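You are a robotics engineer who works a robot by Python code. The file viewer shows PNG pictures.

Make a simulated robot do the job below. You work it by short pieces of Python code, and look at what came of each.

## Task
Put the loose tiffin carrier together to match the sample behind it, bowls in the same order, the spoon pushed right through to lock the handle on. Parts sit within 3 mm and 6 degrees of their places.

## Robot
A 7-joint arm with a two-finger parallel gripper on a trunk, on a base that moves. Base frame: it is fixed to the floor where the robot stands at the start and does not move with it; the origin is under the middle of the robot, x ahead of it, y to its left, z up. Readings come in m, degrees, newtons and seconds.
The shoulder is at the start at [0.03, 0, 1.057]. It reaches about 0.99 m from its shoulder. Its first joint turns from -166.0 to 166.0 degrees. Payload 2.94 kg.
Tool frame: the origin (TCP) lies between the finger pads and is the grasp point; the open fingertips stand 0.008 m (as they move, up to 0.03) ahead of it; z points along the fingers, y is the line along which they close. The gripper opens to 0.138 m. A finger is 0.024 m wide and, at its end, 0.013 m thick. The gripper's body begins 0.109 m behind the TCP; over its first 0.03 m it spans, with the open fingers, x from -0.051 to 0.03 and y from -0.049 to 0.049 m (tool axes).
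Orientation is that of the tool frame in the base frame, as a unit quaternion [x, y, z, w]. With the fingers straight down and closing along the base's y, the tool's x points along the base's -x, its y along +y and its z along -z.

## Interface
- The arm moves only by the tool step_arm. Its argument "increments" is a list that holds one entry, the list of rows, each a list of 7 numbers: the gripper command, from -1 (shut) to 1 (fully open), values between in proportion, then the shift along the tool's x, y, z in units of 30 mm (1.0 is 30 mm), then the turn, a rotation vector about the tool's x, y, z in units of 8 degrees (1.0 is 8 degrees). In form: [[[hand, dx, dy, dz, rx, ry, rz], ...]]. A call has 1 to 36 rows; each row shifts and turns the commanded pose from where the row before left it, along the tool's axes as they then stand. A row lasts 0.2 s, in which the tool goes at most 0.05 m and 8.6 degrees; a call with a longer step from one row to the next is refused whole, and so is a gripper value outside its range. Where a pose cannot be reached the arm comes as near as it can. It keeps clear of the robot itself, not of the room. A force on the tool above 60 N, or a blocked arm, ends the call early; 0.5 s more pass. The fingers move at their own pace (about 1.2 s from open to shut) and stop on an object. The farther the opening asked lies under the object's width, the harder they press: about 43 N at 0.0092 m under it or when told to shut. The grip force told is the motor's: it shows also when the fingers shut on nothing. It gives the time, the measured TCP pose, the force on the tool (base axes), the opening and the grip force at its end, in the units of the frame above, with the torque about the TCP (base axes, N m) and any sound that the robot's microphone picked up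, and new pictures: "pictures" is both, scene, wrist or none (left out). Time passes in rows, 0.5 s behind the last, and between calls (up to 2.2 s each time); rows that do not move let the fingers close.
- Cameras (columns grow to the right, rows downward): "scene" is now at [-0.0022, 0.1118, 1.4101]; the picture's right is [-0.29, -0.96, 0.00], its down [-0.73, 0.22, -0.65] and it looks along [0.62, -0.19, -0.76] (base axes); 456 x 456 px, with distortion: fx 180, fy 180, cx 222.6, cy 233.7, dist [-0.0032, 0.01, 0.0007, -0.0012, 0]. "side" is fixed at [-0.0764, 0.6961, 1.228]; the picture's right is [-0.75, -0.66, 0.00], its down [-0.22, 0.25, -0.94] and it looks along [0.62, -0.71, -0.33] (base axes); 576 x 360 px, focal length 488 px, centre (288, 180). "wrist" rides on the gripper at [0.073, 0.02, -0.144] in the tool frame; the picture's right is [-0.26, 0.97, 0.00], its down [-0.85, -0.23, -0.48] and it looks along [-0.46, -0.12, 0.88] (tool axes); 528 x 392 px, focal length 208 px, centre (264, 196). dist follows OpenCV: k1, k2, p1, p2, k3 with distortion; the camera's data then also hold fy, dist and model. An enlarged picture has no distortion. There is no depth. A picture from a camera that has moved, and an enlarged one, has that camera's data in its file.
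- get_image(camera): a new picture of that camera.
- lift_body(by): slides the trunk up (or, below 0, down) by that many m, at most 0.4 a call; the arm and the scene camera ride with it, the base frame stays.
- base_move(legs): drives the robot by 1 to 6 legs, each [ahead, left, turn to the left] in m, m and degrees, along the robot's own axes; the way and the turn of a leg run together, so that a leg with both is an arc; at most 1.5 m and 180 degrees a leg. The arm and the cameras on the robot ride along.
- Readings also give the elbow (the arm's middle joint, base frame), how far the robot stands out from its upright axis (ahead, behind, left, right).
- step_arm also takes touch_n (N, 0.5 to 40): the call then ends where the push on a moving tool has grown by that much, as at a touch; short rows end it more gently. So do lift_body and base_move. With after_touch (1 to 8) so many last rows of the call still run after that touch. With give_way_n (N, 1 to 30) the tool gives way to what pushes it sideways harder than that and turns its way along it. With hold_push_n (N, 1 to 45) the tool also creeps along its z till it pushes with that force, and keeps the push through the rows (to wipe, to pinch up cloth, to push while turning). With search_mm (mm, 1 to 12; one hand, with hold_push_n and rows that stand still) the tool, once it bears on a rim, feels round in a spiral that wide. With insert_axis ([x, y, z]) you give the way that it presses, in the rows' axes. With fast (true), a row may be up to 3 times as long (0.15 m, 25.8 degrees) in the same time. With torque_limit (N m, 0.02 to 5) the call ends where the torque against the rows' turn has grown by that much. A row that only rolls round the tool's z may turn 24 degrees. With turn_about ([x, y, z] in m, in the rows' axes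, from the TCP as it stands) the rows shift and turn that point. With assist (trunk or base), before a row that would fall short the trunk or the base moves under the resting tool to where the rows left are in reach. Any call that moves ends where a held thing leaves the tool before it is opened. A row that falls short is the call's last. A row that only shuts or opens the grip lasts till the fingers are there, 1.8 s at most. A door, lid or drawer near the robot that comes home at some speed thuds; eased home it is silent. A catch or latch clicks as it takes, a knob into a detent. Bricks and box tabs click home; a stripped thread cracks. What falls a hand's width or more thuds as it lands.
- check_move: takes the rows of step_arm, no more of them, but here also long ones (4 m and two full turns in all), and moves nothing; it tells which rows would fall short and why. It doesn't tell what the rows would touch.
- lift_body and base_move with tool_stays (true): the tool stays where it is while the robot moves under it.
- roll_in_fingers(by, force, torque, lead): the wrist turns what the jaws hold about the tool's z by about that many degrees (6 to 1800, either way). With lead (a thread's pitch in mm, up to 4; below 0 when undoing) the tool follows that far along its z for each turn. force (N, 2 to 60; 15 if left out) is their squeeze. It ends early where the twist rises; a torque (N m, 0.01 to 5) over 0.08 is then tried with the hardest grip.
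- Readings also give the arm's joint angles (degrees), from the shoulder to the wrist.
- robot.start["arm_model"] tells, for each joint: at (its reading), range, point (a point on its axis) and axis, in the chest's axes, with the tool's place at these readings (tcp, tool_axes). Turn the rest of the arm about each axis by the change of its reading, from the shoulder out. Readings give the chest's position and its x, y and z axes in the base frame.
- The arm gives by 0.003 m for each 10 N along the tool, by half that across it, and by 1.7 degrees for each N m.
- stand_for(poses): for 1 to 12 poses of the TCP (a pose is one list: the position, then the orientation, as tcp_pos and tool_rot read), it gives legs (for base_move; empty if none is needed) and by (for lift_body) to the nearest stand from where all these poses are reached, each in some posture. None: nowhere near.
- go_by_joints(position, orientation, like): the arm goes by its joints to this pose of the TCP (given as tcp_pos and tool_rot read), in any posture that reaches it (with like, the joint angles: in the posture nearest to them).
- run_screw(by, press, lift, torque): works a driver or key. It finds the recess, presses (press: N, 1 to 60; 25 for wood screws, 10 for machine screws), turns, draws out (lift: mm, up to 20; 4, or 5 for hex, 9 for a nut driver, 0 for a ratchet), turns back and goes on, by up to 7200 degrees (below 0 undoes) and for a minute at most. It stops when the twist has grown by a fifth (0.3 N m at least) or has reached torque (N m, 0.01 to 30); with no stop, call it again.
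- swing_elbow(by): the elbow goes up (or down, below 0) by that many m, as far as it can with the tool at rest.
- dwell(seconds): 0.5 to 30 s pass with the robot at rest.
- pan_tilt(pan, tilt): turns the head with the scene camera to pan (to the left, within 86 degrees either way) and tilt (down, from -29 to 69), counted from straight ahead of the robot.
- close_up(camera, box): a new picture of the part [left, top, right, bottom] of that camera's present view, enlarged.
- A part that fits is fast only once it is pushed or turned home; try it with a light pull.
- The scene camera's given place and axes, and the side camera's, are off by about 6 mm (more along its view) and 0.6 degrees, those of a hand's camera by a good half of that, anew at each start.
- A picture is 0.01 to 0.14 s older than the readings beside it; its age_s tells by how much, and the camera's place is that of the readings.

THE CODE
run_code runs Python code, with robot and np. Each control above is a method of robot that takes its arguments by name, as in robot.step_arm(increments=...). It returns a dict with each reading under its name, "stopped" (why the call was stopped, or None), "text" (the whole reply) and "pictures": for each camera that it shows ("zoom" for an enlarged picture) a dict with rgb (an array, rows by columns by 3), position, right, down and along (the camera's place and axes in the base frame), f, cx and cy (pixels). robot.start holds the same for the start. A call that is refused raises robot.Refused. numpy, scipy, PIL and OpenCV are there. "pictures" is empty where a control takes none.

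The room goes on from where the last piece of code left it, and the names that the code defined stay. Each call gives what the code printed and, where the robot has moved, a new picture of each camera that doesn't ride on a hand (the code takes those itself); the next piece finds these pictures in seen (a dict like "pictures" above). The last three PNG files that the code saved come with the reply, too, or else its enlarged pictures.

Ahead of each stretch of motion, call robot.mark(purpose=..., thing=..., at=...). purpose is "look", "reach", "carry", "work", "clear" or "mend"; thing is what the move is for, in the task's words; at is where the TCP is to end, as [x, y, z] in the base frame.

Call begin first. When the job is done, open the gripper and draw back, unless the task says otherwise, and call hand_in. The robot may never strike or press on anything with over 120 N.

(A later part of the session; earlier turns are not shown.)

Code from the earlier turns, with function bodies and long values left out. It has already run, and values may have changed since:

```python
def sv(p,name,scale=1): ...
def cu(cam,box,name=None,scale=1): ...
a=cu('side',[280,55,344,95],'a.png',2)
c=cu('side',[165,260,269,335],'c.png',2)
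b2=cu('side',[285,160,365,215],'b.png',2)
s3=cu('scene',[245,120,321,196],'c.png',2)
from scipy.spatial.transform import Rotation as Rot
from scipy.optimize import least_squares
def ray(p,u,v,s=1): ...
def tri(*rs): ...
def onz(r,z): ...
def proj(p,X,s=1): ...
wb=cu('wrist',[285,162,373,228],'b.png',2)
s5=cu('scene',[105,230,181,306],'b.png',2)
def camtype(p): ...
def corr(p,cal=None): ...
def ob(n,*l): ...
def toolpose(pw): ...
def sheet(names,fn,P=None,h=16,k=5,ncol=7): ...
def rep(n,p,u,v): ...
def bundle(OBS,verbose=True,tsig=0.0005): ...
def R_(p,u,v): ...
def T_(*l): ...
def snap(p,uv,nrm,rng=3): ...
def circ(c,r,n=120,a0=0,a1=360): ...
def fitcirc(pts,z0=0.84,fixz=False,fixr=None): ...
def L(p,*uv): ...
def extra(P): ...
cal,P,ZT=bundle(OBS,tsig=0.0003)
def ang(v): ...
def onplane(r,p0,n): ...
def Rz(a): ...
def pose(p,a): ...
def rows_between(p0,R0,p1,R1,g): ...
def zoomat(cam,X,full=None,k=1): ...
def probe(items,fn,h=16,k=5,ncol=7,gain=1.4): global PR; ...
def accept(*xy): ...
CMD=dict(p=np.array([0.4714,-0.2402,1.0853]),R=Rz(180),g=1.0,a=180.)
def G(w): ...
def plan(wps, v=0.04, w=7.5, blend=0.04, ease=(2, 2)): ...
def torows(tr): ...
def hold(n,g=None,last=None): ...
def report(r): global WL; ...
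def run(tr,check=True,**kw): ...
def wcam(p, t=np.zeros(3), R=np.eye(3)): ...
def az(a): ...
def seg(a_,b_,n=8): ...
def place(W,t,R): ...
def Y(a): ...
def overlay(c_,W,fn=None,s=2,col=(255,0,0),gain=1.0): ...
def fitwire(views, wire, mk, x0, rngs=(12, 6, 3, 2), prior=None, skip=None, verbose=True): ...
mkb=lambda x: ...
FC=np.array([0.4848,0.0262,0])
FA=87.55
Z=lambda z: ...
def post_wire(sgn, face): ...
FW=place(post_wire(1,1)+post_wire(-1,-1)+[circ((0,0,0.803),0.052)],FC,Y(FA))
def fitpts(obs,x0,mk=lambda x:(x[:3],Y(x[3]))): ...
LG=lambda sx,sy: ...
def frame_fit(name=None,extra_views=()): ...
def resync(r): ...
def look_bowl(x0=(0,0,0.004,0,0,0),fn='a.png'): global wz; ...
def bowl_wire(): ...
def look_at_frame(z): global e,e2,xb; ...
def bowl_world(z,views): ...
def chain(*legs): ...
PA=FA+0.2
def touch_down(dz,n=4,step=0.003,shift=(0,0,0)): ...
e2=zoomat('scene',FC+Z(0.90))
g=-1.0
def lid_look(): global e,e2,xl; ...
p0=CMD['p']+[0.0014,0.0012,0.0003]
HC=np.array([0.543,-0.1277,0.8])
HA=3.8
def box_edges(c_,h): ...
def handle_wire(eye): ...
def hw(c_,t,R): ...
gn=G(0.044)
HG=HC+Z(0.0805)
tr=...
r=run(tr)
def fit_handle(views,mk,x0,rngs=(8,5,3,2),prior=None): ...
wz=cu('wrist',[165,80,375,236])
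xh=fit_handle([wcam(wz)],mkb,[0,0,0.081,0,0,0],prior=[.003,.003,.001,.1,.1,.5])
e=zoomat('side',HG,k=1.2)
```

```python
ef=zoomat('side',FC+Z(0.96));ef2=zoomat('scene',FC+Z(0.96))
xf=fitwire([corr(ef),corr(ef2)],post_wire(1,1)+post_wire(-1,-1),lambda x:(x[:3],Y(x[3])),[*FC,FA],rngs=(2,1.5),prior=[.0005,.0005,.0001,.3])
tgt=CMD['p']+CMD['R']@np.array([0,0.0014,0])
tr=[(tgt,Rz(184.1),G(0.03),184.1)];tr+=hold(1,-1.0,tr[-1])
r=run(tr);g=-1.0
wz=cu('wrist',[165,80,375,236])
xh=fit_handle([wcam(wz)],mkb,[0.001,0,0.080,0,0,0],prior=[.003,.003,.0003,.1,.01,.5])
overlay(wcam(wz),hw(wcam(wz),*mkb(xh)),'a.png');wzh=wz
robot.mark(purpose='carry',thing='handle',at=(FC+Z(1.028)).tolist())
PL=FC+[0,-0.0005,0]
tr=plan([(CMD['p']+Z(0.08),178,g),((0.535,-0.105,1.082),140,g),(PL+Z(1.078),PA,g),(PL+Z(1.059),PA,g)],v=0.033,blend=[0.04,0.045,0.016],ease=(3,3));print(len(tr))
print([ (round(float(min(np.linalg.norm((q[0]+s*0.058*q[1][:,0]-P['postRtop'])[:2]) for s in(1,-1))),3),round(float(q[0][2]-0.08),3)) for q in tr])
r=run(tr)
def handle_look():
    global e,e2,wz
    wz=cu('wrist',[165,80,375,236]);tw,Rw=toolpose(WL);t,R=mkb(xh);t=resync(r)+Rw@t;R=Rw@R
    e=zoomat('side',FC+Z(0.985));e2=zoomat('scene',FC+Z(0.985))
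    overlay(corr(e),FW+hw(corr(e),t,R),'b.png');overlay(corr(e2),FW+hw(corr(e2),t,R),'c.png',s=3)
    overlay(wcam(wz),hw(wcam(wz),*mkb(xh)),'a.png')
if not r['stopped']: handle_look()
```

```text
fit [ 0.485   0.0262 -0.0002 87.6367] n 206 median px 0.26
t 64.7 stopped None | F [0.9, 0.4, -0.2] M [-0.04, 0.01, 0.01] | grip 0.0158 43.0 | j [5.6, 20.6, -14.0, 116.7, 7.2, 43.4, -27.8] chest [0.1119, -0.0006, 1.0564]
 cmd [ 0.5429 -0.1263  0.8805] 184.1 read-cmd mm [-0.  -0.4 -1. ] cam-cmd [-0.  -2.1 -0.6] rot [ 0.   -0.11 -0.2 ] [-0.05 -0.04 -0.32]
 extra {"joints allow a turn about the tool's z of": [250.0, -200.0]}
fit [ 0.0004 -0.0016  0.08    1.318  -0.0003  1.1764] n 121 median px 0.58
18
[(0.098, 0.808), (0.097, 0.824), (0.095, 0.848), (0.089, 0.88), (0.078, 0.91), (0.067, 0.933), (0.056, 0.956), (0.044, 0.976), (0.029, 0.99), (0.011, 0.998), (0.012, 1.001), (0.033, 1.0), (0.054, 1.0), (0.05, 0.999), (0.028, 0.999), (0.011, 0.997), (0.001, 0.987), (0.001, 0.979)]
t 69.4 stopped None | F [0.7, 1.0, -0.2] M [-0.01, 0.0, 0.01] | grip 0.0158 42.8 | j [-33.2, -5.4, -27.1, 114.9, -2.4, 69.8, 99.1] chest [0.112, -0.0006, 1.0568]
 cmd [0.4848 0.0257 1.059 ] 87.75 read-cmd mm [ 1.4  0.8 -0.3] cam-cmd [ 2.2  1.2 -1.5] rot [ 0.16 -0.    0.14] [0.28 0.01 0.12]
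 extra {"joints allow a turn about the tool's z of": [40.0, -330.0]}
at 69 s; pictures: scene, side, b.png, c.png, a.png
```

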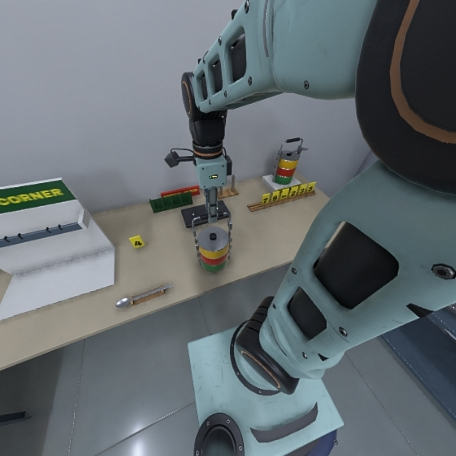

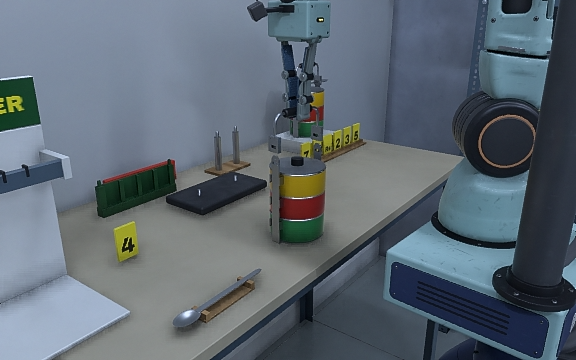

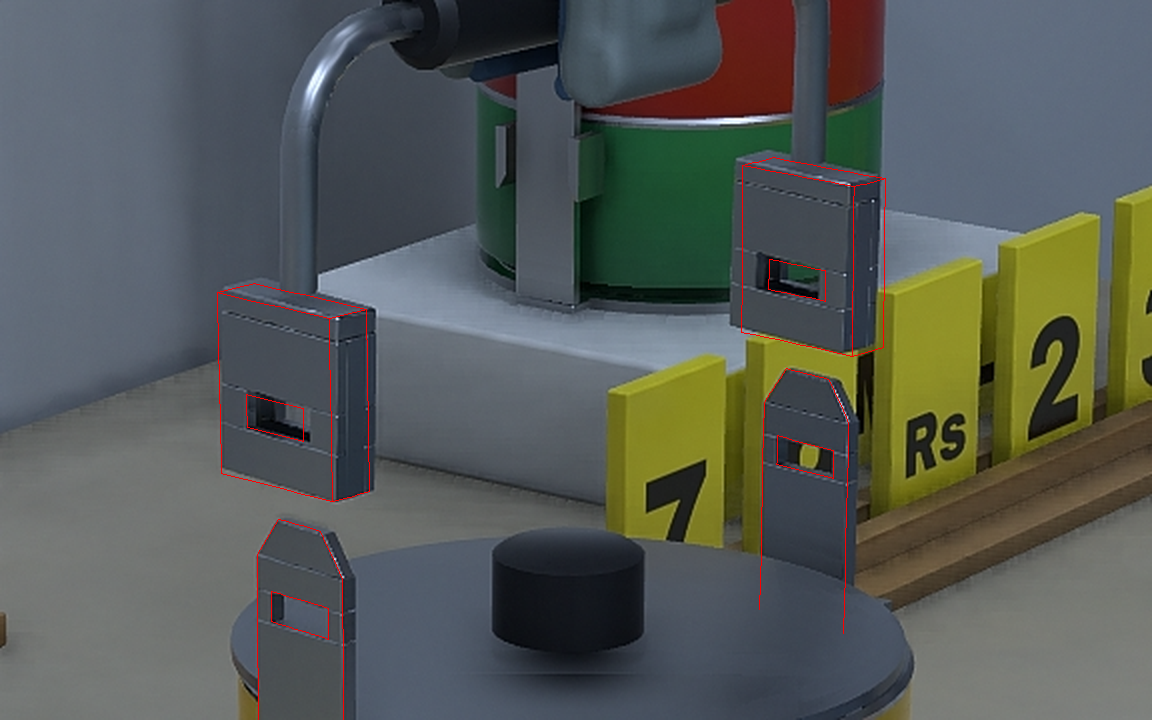

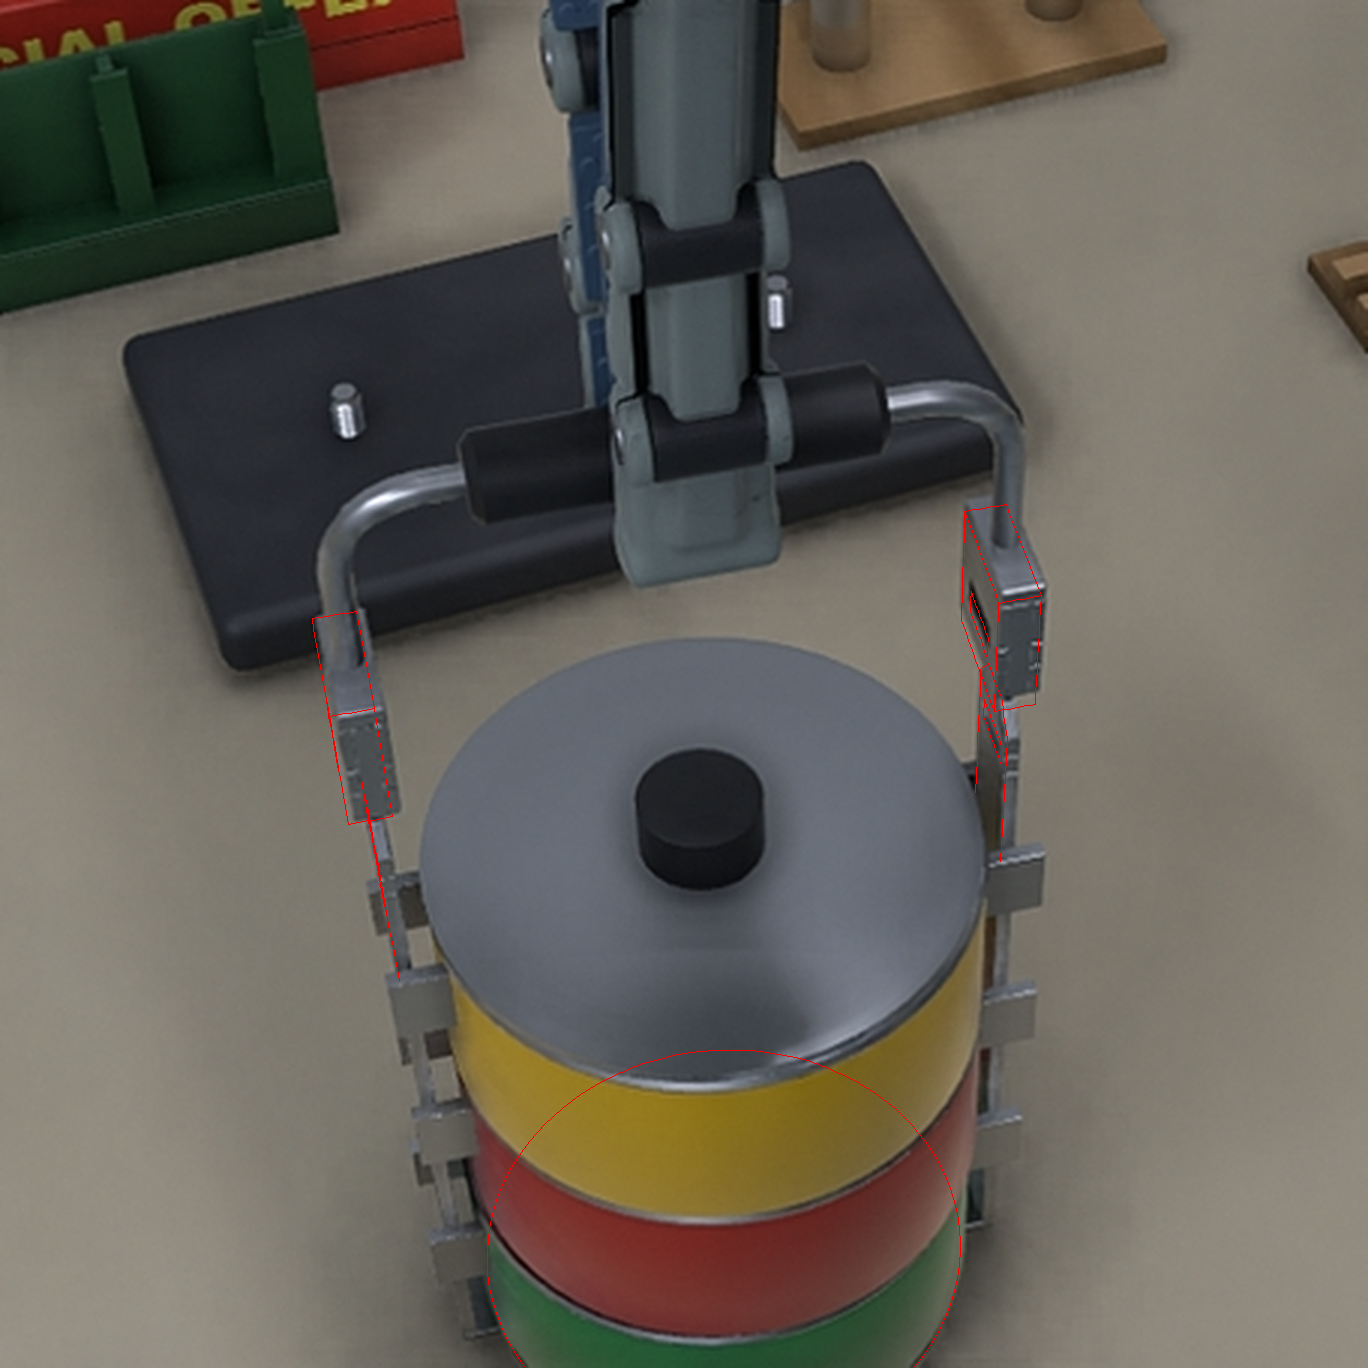

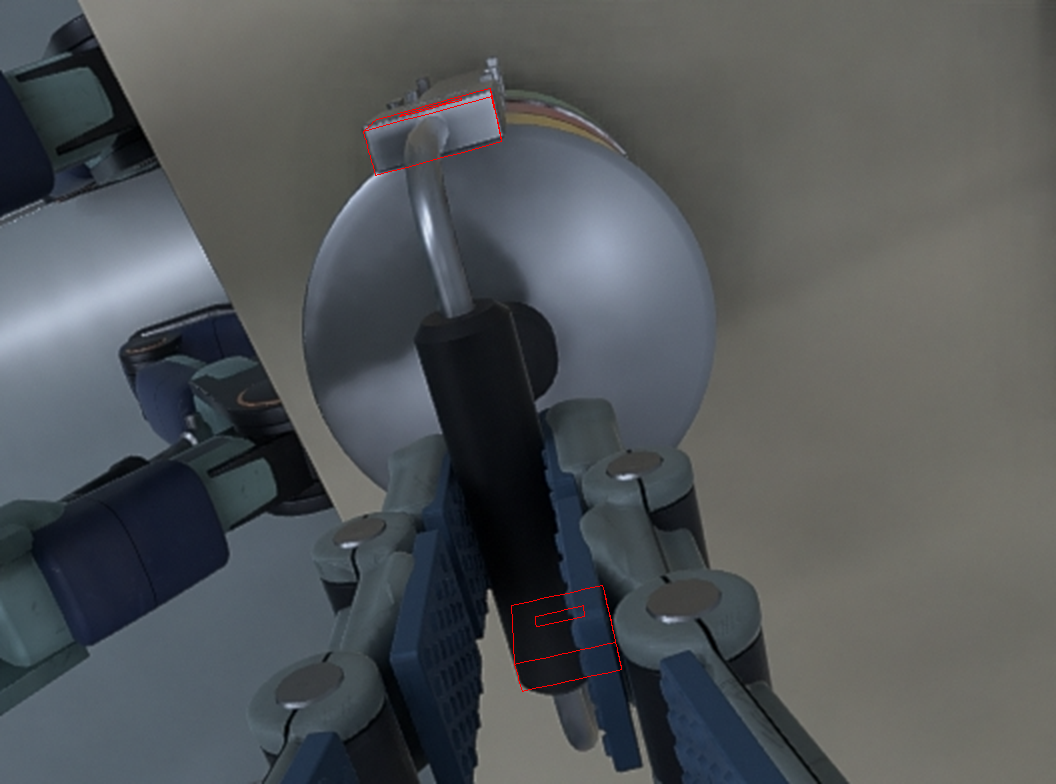

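```python
mkh=lambda x:(FC+Y(FA)@x[:3],Y(FA)@Rot.from_rotvec(np.radians(x[3:6])).as_matrix())
def handle_world(x0,rngs=(5,3,2,1.5)):
    x=fit_handle([corr(e),corr(e2)],mkh,x0,rngs=rngs,prior=[.002,.002,.002,1,1,1])
    print('handle in frame coords mm',np.round(x[:3]*1000,2),'deg',np.round(x[3:],2))
    t,R=mkh(x);overlay(corr(e),FW+hw(corr(e),t,R),'b.png');overlay(corr(e2),FW+hw(corr(e2),t,R),'c.png',s=3);return x
xw=handle_world([0,-0.001,0.9788,0,0,0])
```

```text
fit [ 0.0005 -0.0016  0.9783 -0.183  -0.3474  0.4998] n 331 median px 0.49
handle in frame coords mm [  0.55  -1.61 978.32] deg [-0.18 -0.35  0.5 ]
at 69 s; pictures: b.png, c.png
```

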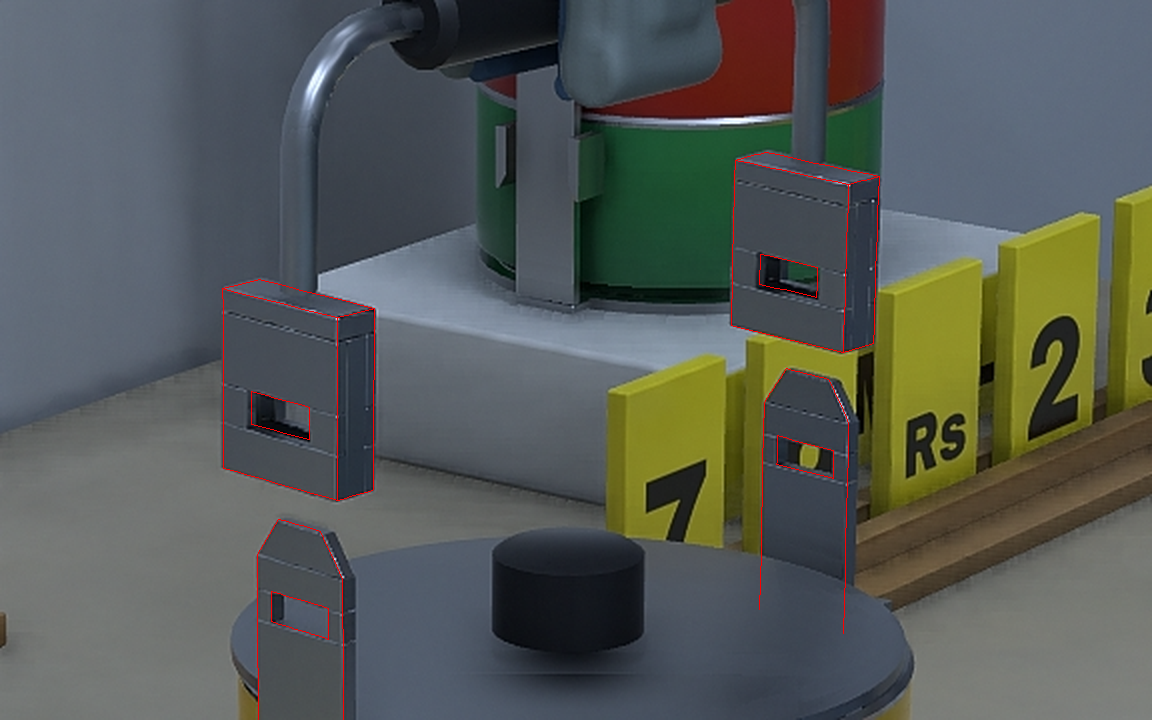

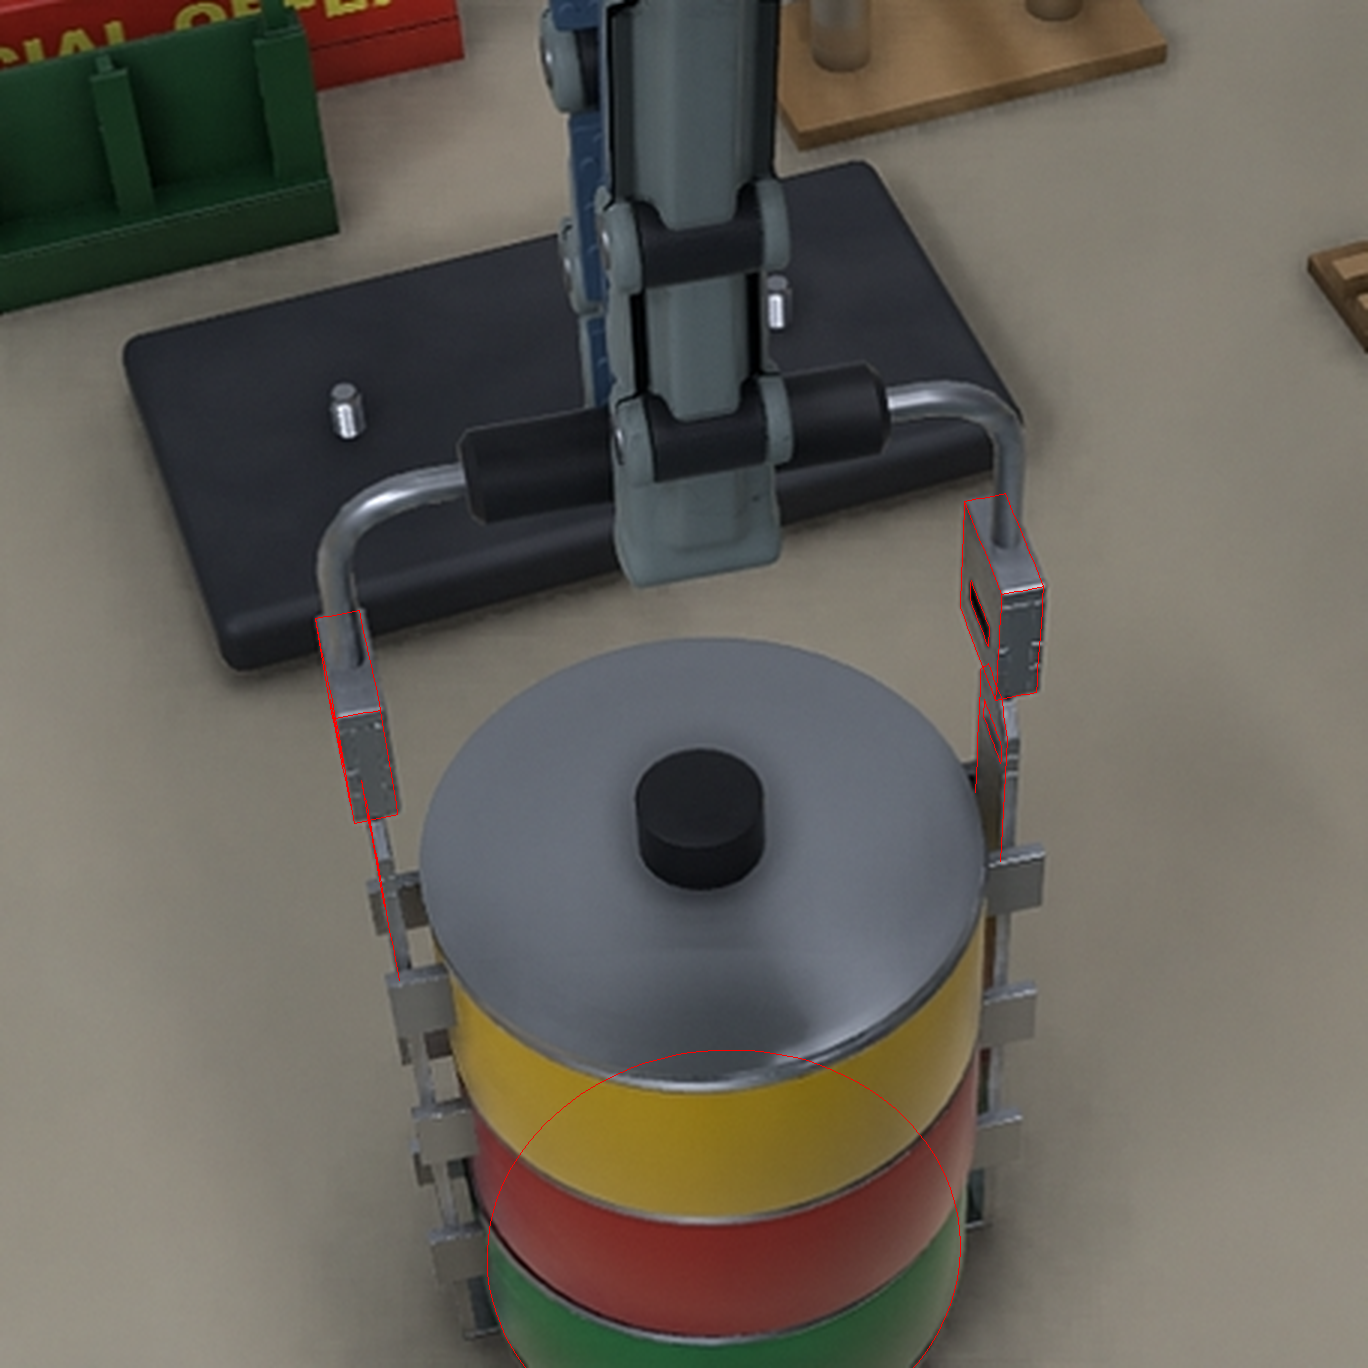

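```python
PA2=PA-0.4
p0=CMD['p']+[-0.0013,-0.0004,-0.002]
tr=[(p0-Z(0.0032*i),Rz(PA2),g,PA2) for i in range(11)]
r=run(tr,touch_n=4)
if r['stopped']: CMD['p'][2]=resync(r)[2]
e=zoomat('side',FC+Z(0.975));e2=zoomat('scene',FC+Z(0.975))
xw=handle_world([0,0,resync(r)[2]-0.080,0,0,0],rngs=(8,5,3,2,1.5))
```

```text
t 70.8 stopped stopped in row 5: the force on the tool changed by as much as was asked; the commanded pose now lies on the row's line, as far along as the tool got | F [0.5, -0.1, 0.8] M [-0.07, -0.01, 0.0] | grip 0.0158 43.2 | j [-33.1, -5.3, -26.9, 116.0, -2.7, 68.8, 99.9] chest [0.1119, -0.0006, 1.0567]
 cmd [0.4835 0.0253 1.025 ] 87.35 read-cmd mm [ 0.4  0.5 27.7] cam-cmd [ 0.8 -0.4 25.3] rot [-0.08  0.08  0.06] [-0.02  0.04 -0.06]
 extra {"joints allow a turn about the tool's z of": [10.0, -330.0], 'stopped in row 5': "the force on the tool changed by as much as was asked; the commanded pose now lies on the row's line, as far along as the tool got"}
fit [-0.0004 -0.0002  0.9719 -0.6985 -0.0032 -0.1024] n 319 median px 0.31
handle in frame coords mm [ -0.42  -0.21 971.91] deg [-0.7 -0.  -0.1]
at 71 s; pictures: scene, side, b.png, c.png
```

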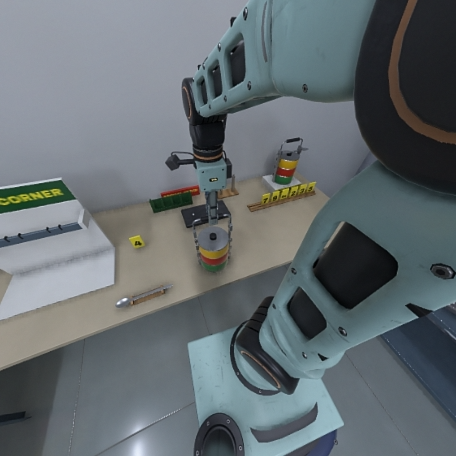

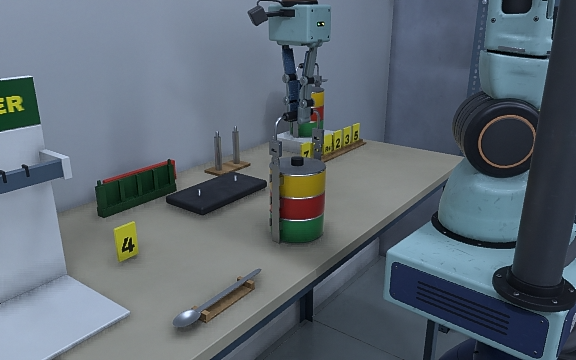

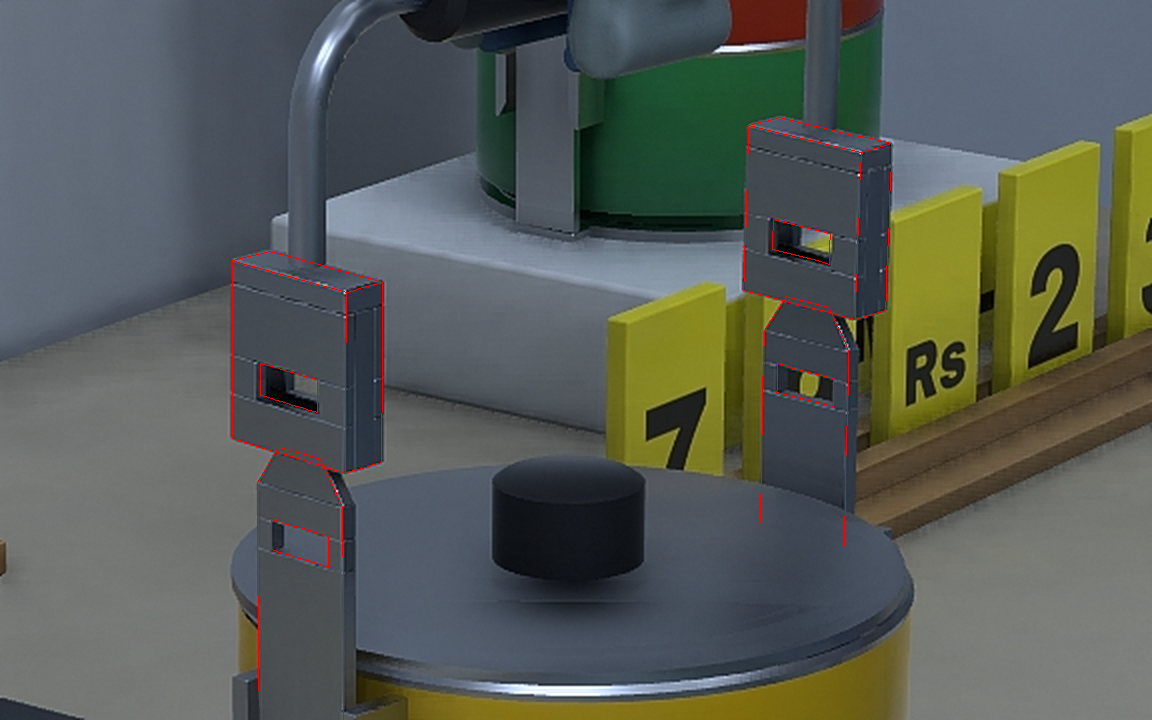

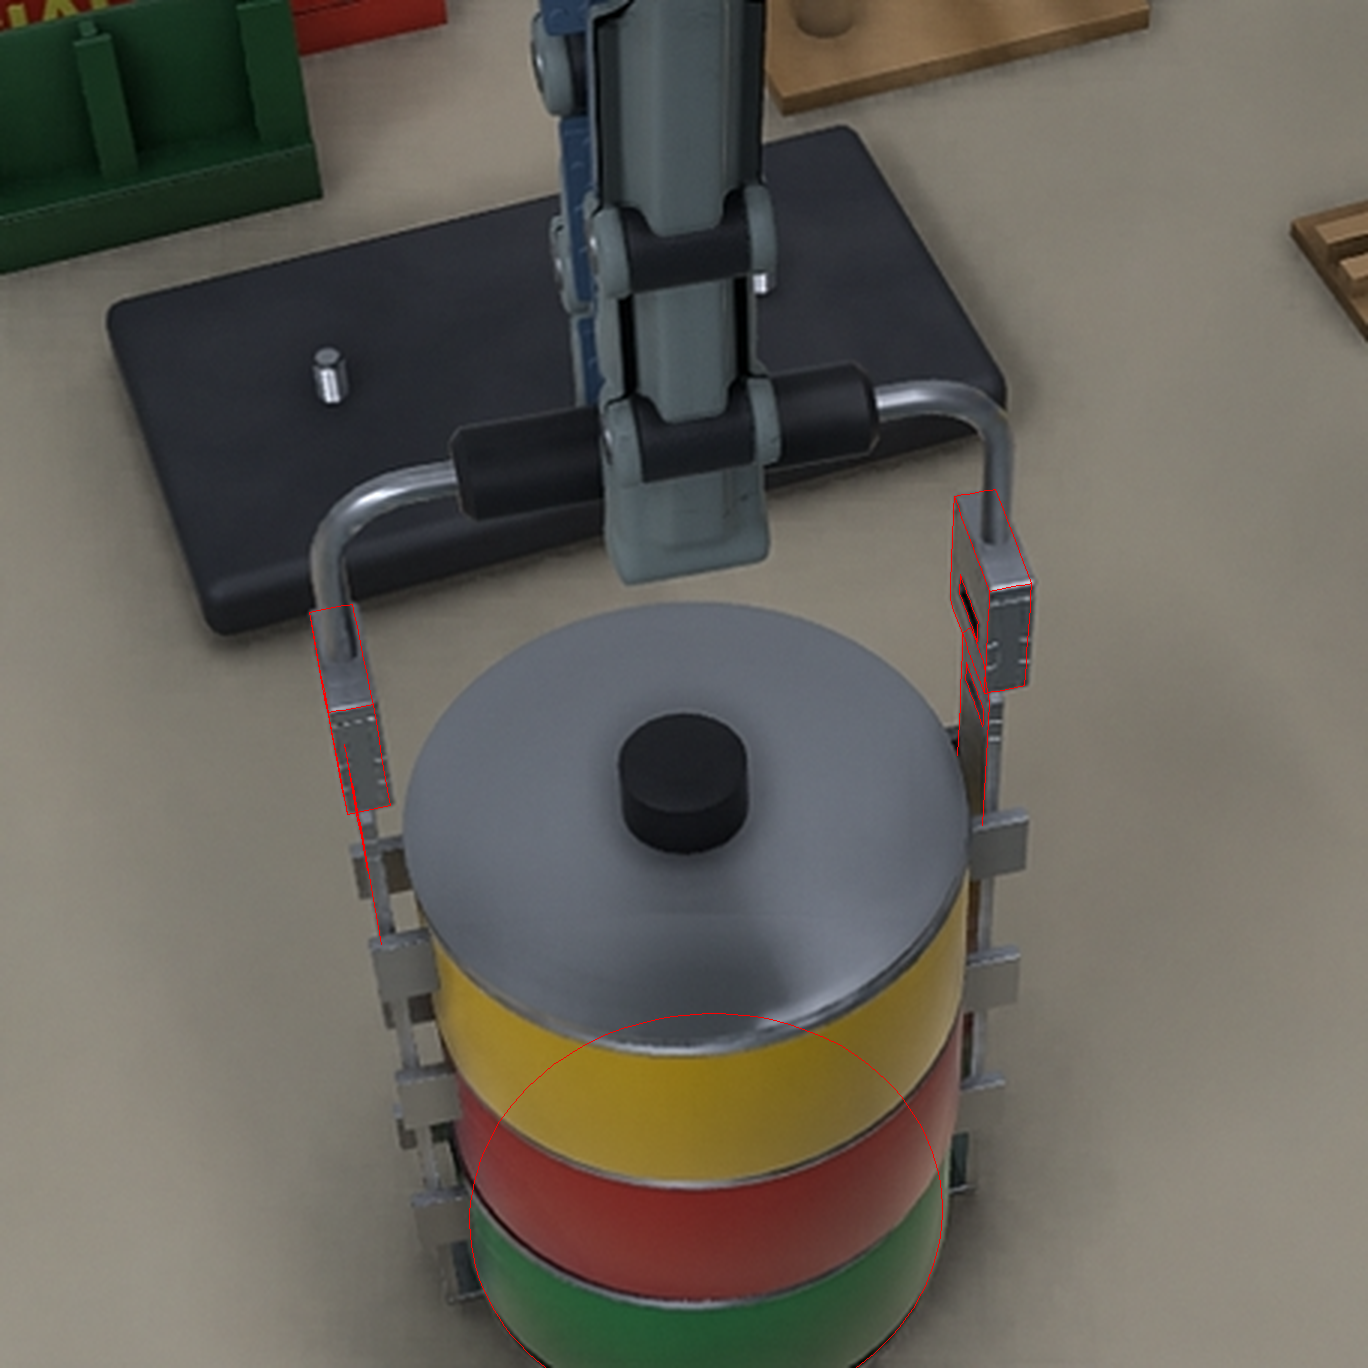

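```python
p0=CMD['p']+0.0007*az(FA)+Z(0.0002)
tr=[(p0-Z(d),Rz(PA2),g,PA2) for d in [0,0.001,0.003,0.006,0.009,0.012,0.015,0.018,0.021,0.024,0.027,0.029]]
r=run(tr,touch_n=4)
if r['stopped']: CMD['p'][2]=resync(r)[2]
e=zoomat('side',FC+Z(0.975));e2=zoomat('scene',FC+Z(0.975))
xw=handle_world([0,0,resync(r)[2]-0.080,0,0,0],rngs=(8,5,3,2,1.5))
```

```text
t 73.8 stopped stopped in row 12: the force on the tool changed by as much as was asked; the commanded pose now lies on the row's line, as far along as the tool got | F [0.1, 0.5, 0.5] M [-0.05, -0.02, 0.04] | grip 0.0158 42.6 | j [-32.6, -3.9, -26.9, 118.9, -2.0, 64.7, 99.2] chest [0.1119, -0.0006, 1.0567]
 cmd [0.4835 0.026  1.0227] 87.35 read-cmd mm [1.9 0.9 4.3] cam-cmd [ 0.6 -0.7  5.4] rot [-0.08  0.08  0.06] [-0.04  0.03 -0.05]
 extra {"joints allow a turn about the tool's z of": [70.0, -270.0], 'stopped in row 12': "the force on the tool changed by as much as was asked; the commanded pose now lies on the row's line, as far along as the tool got"}
fit [ 0.0002  0.      0.9478 -0.4514  0.0087 -0.116 ] n 319 median px 0.41
handle in frame coords mm [  0.16   0.04 947.78] deg [-0.45  0.01 -0.12]
at 74 s; pictures: scene, side, b.png, c.png
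```

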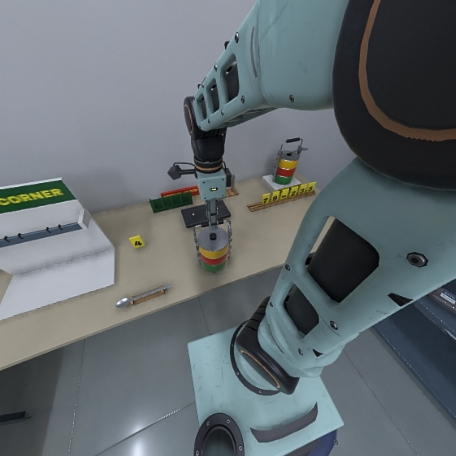

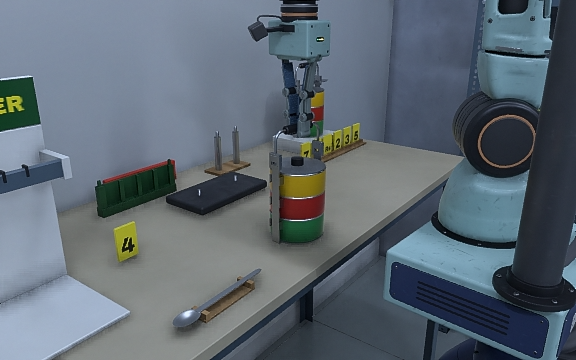

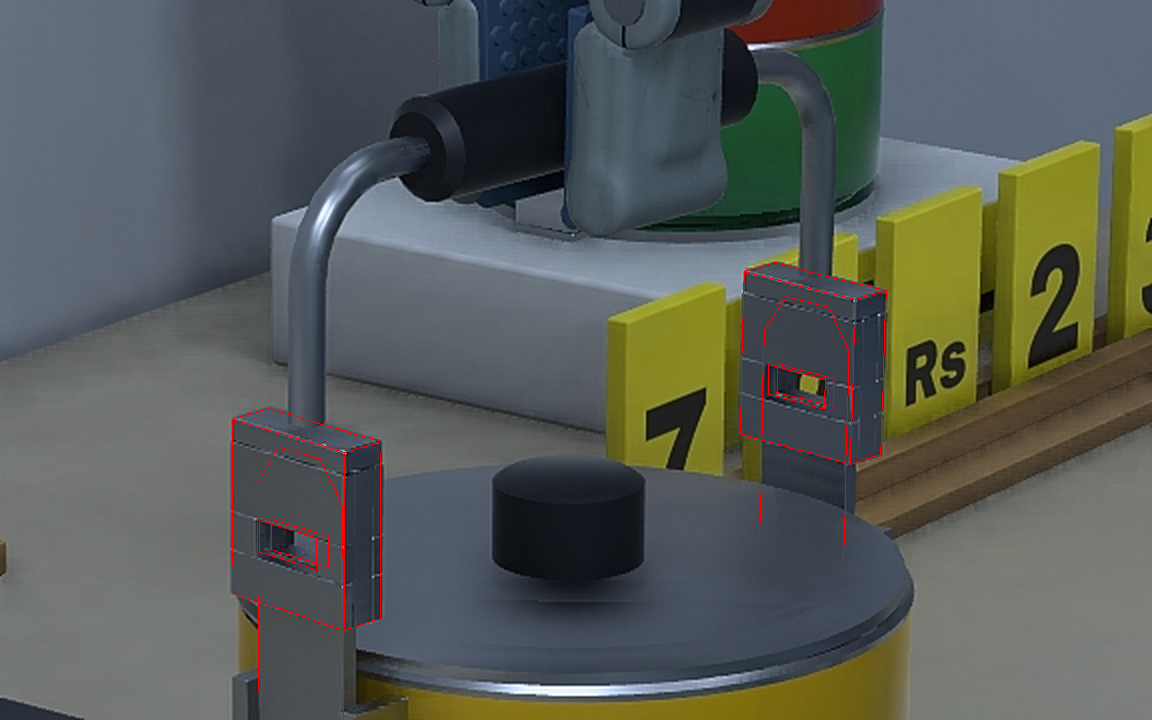

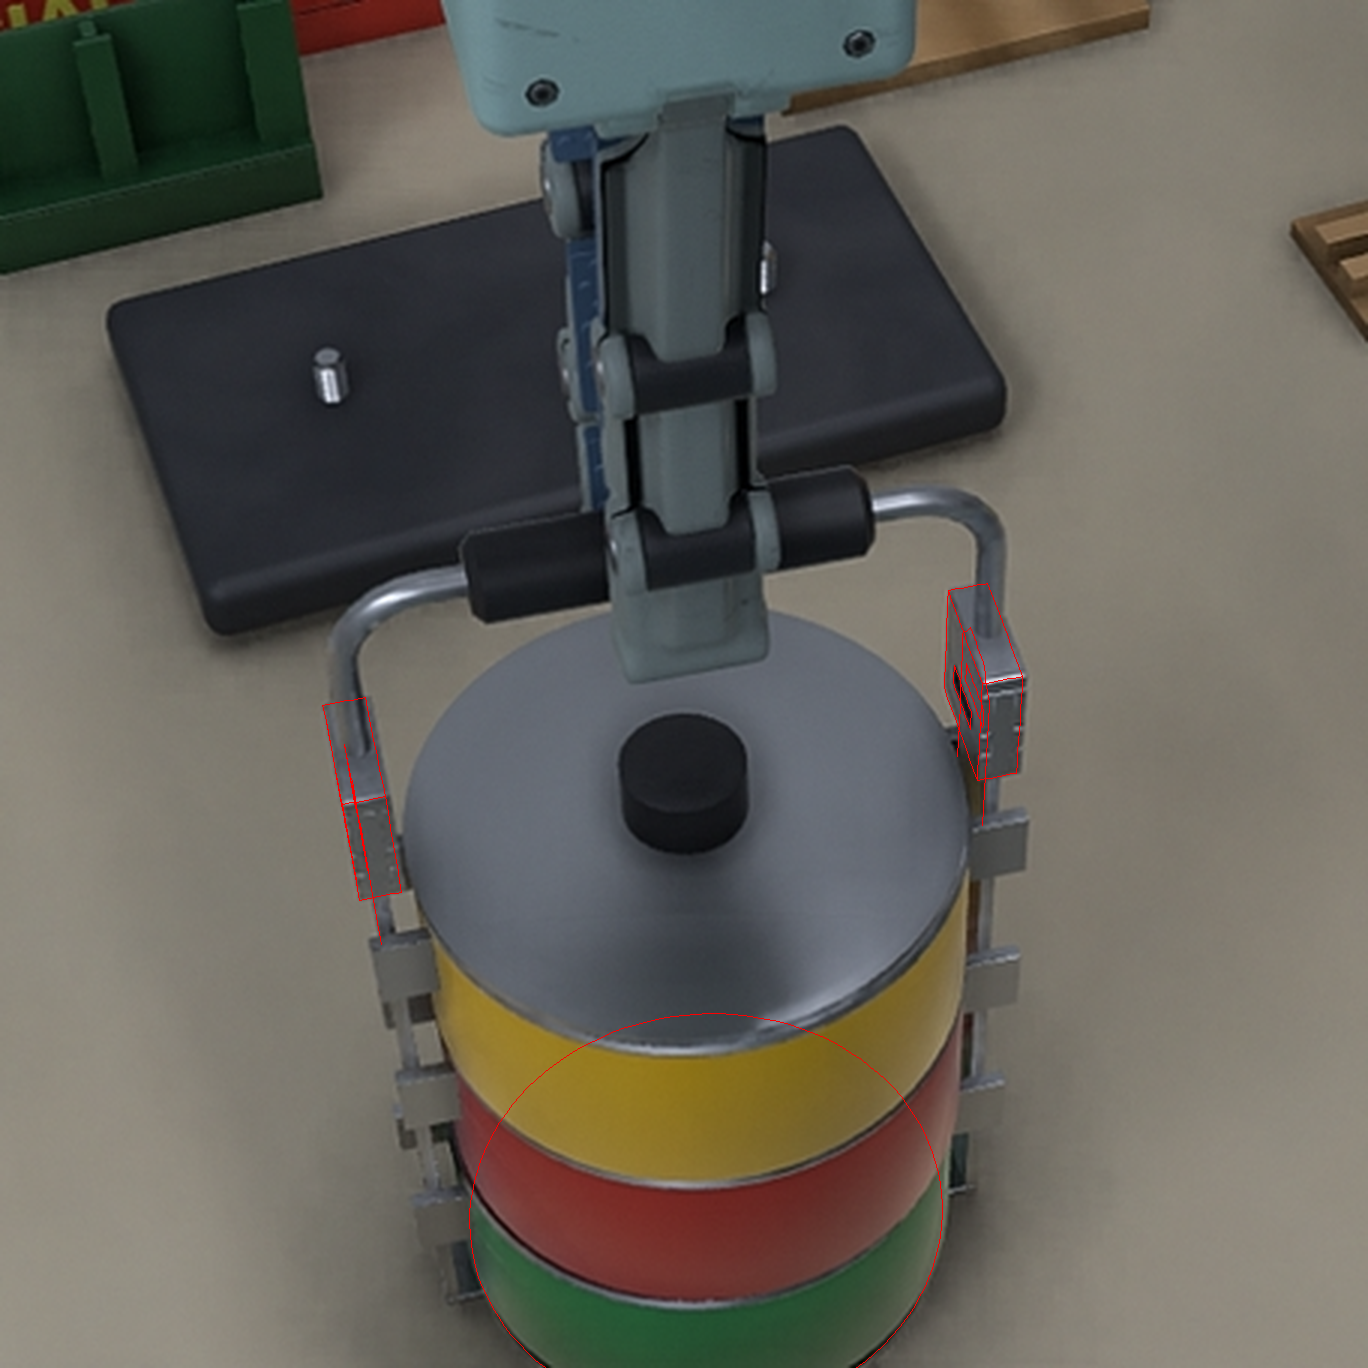

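```python
SA=95.3;SN=np.array([0.4084,0.3372,0.8145])
for n,l in dict(neckR=((c,405,505),(s5,307,507)),tipR=((c,1001,90),(s5,771,347)),shR=((c,986,111),(s5,749,360)),shL=((c,944,93),(s5,741,339))).items():
    X,er=T_(*l);print(n,(X-SN)@Y(SA),X,er)
def spoon_wire(rim=True):
    # origin: top face at the neck; x toward the bowl
    Lh=0.1435;w=0.005;th=0.002
    pts=[(0,w),(-Lh+0.008,w),(-Lh,0.002),(-Lh,-0.002),(-Lh+0.008,-w),(0,-w)]
    W=[seg((*pts[i],0),(*pts[i+1],0),40 if i in(0,4) else 6) for i in range(5)]
    if rim:
        a_=np.radians(np.linspace(-150,150,50));W.append(np.stack([0.021+0.022*np.cos(a_),0.015*np.sin(a_),0*a_-0.001],1))
    return W
sp1=zoomat('side',SN+[0,0.01,0]);sp2=zoomat('scene',SN+[0,-0.05,0]);sp3=zoomat('side',SN+[0,-0.11,0])
mks=lambda x:(x[:3],Y(x[5])@Rot.from_rotvec(np.radians([x[3],x[4],0])).as_matrix())
xs=fitwire([corr(sp1),corr(sp2),corr(sp3),corr(s5)],spoon_wire(False),mks,[*SN,0,0.6,SA],rngs=(2,1.5),prior=[.001,.001,.001,.1,.5,.5])
SW=place(spoon_wire(),*mks(xs))
overlay(corr(sp1),SW,'a.png');overlay(corr(sp2),SW,'b.png',s=3)
# sample
X1,_=T_((a,288,450),(s3,301,249));X2,_=T_((a,680,371),(s3,527,210));print('sample sockets',X1,X2,np.linalg.norm(X1-X2),ang(X1-X2))
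Xt,_=T_((a,224,568),(s3,260,297));print('sample tip',(Xt-(X1+X2)/2)@Y(ang(X1-X2)))
print('sample bowl end',(onplane(R_(a,873,445),X1,az(ang(X1-X2)+90))-(X1+X2)/2)@Y(ang(X1-X2)))
sm=zoomat('scene',(X1+X2)/2);sv(sm,'c.png',3)
```

```text
neckR [-0.0001  0.0048 -0.0002] [0.4036 0.3367 0.8143] [0.00024369530272478945, 0.00024369530272487324]
tipR [-0.1439  0.0015  0.001 ] [0.4202 0.1938 0.8155] [0.00013087236865334557, 0.00013087236865348036]
shR [-0.1364  0.0042  0.0014] [0.4168 0.201  0.8159] [0.00020693569628188964, 0.00020693569628206247]
shL [-0.1355 -0.0042  0.0023] [0.4251 0.2026 0.8168] [0.0001138598021982664, 0.00011385980219825477]
fit [ 0.406   0.3366  0.8171  2.1769  0.1319 95.7274] n 297 median px 0.29
sample sockets [ 0.8619 -0.4135  1.0156] [ 0.8708 -0.5294  1.0158] 0.11629828154761646 94.38808111478234
sample tip [ 0.0748 -0.0003 -0.0176]
sample bowl end [-0.1222 -0.     -0.0202]
at 74 s; pictures: a.png, b.png, c.png
```

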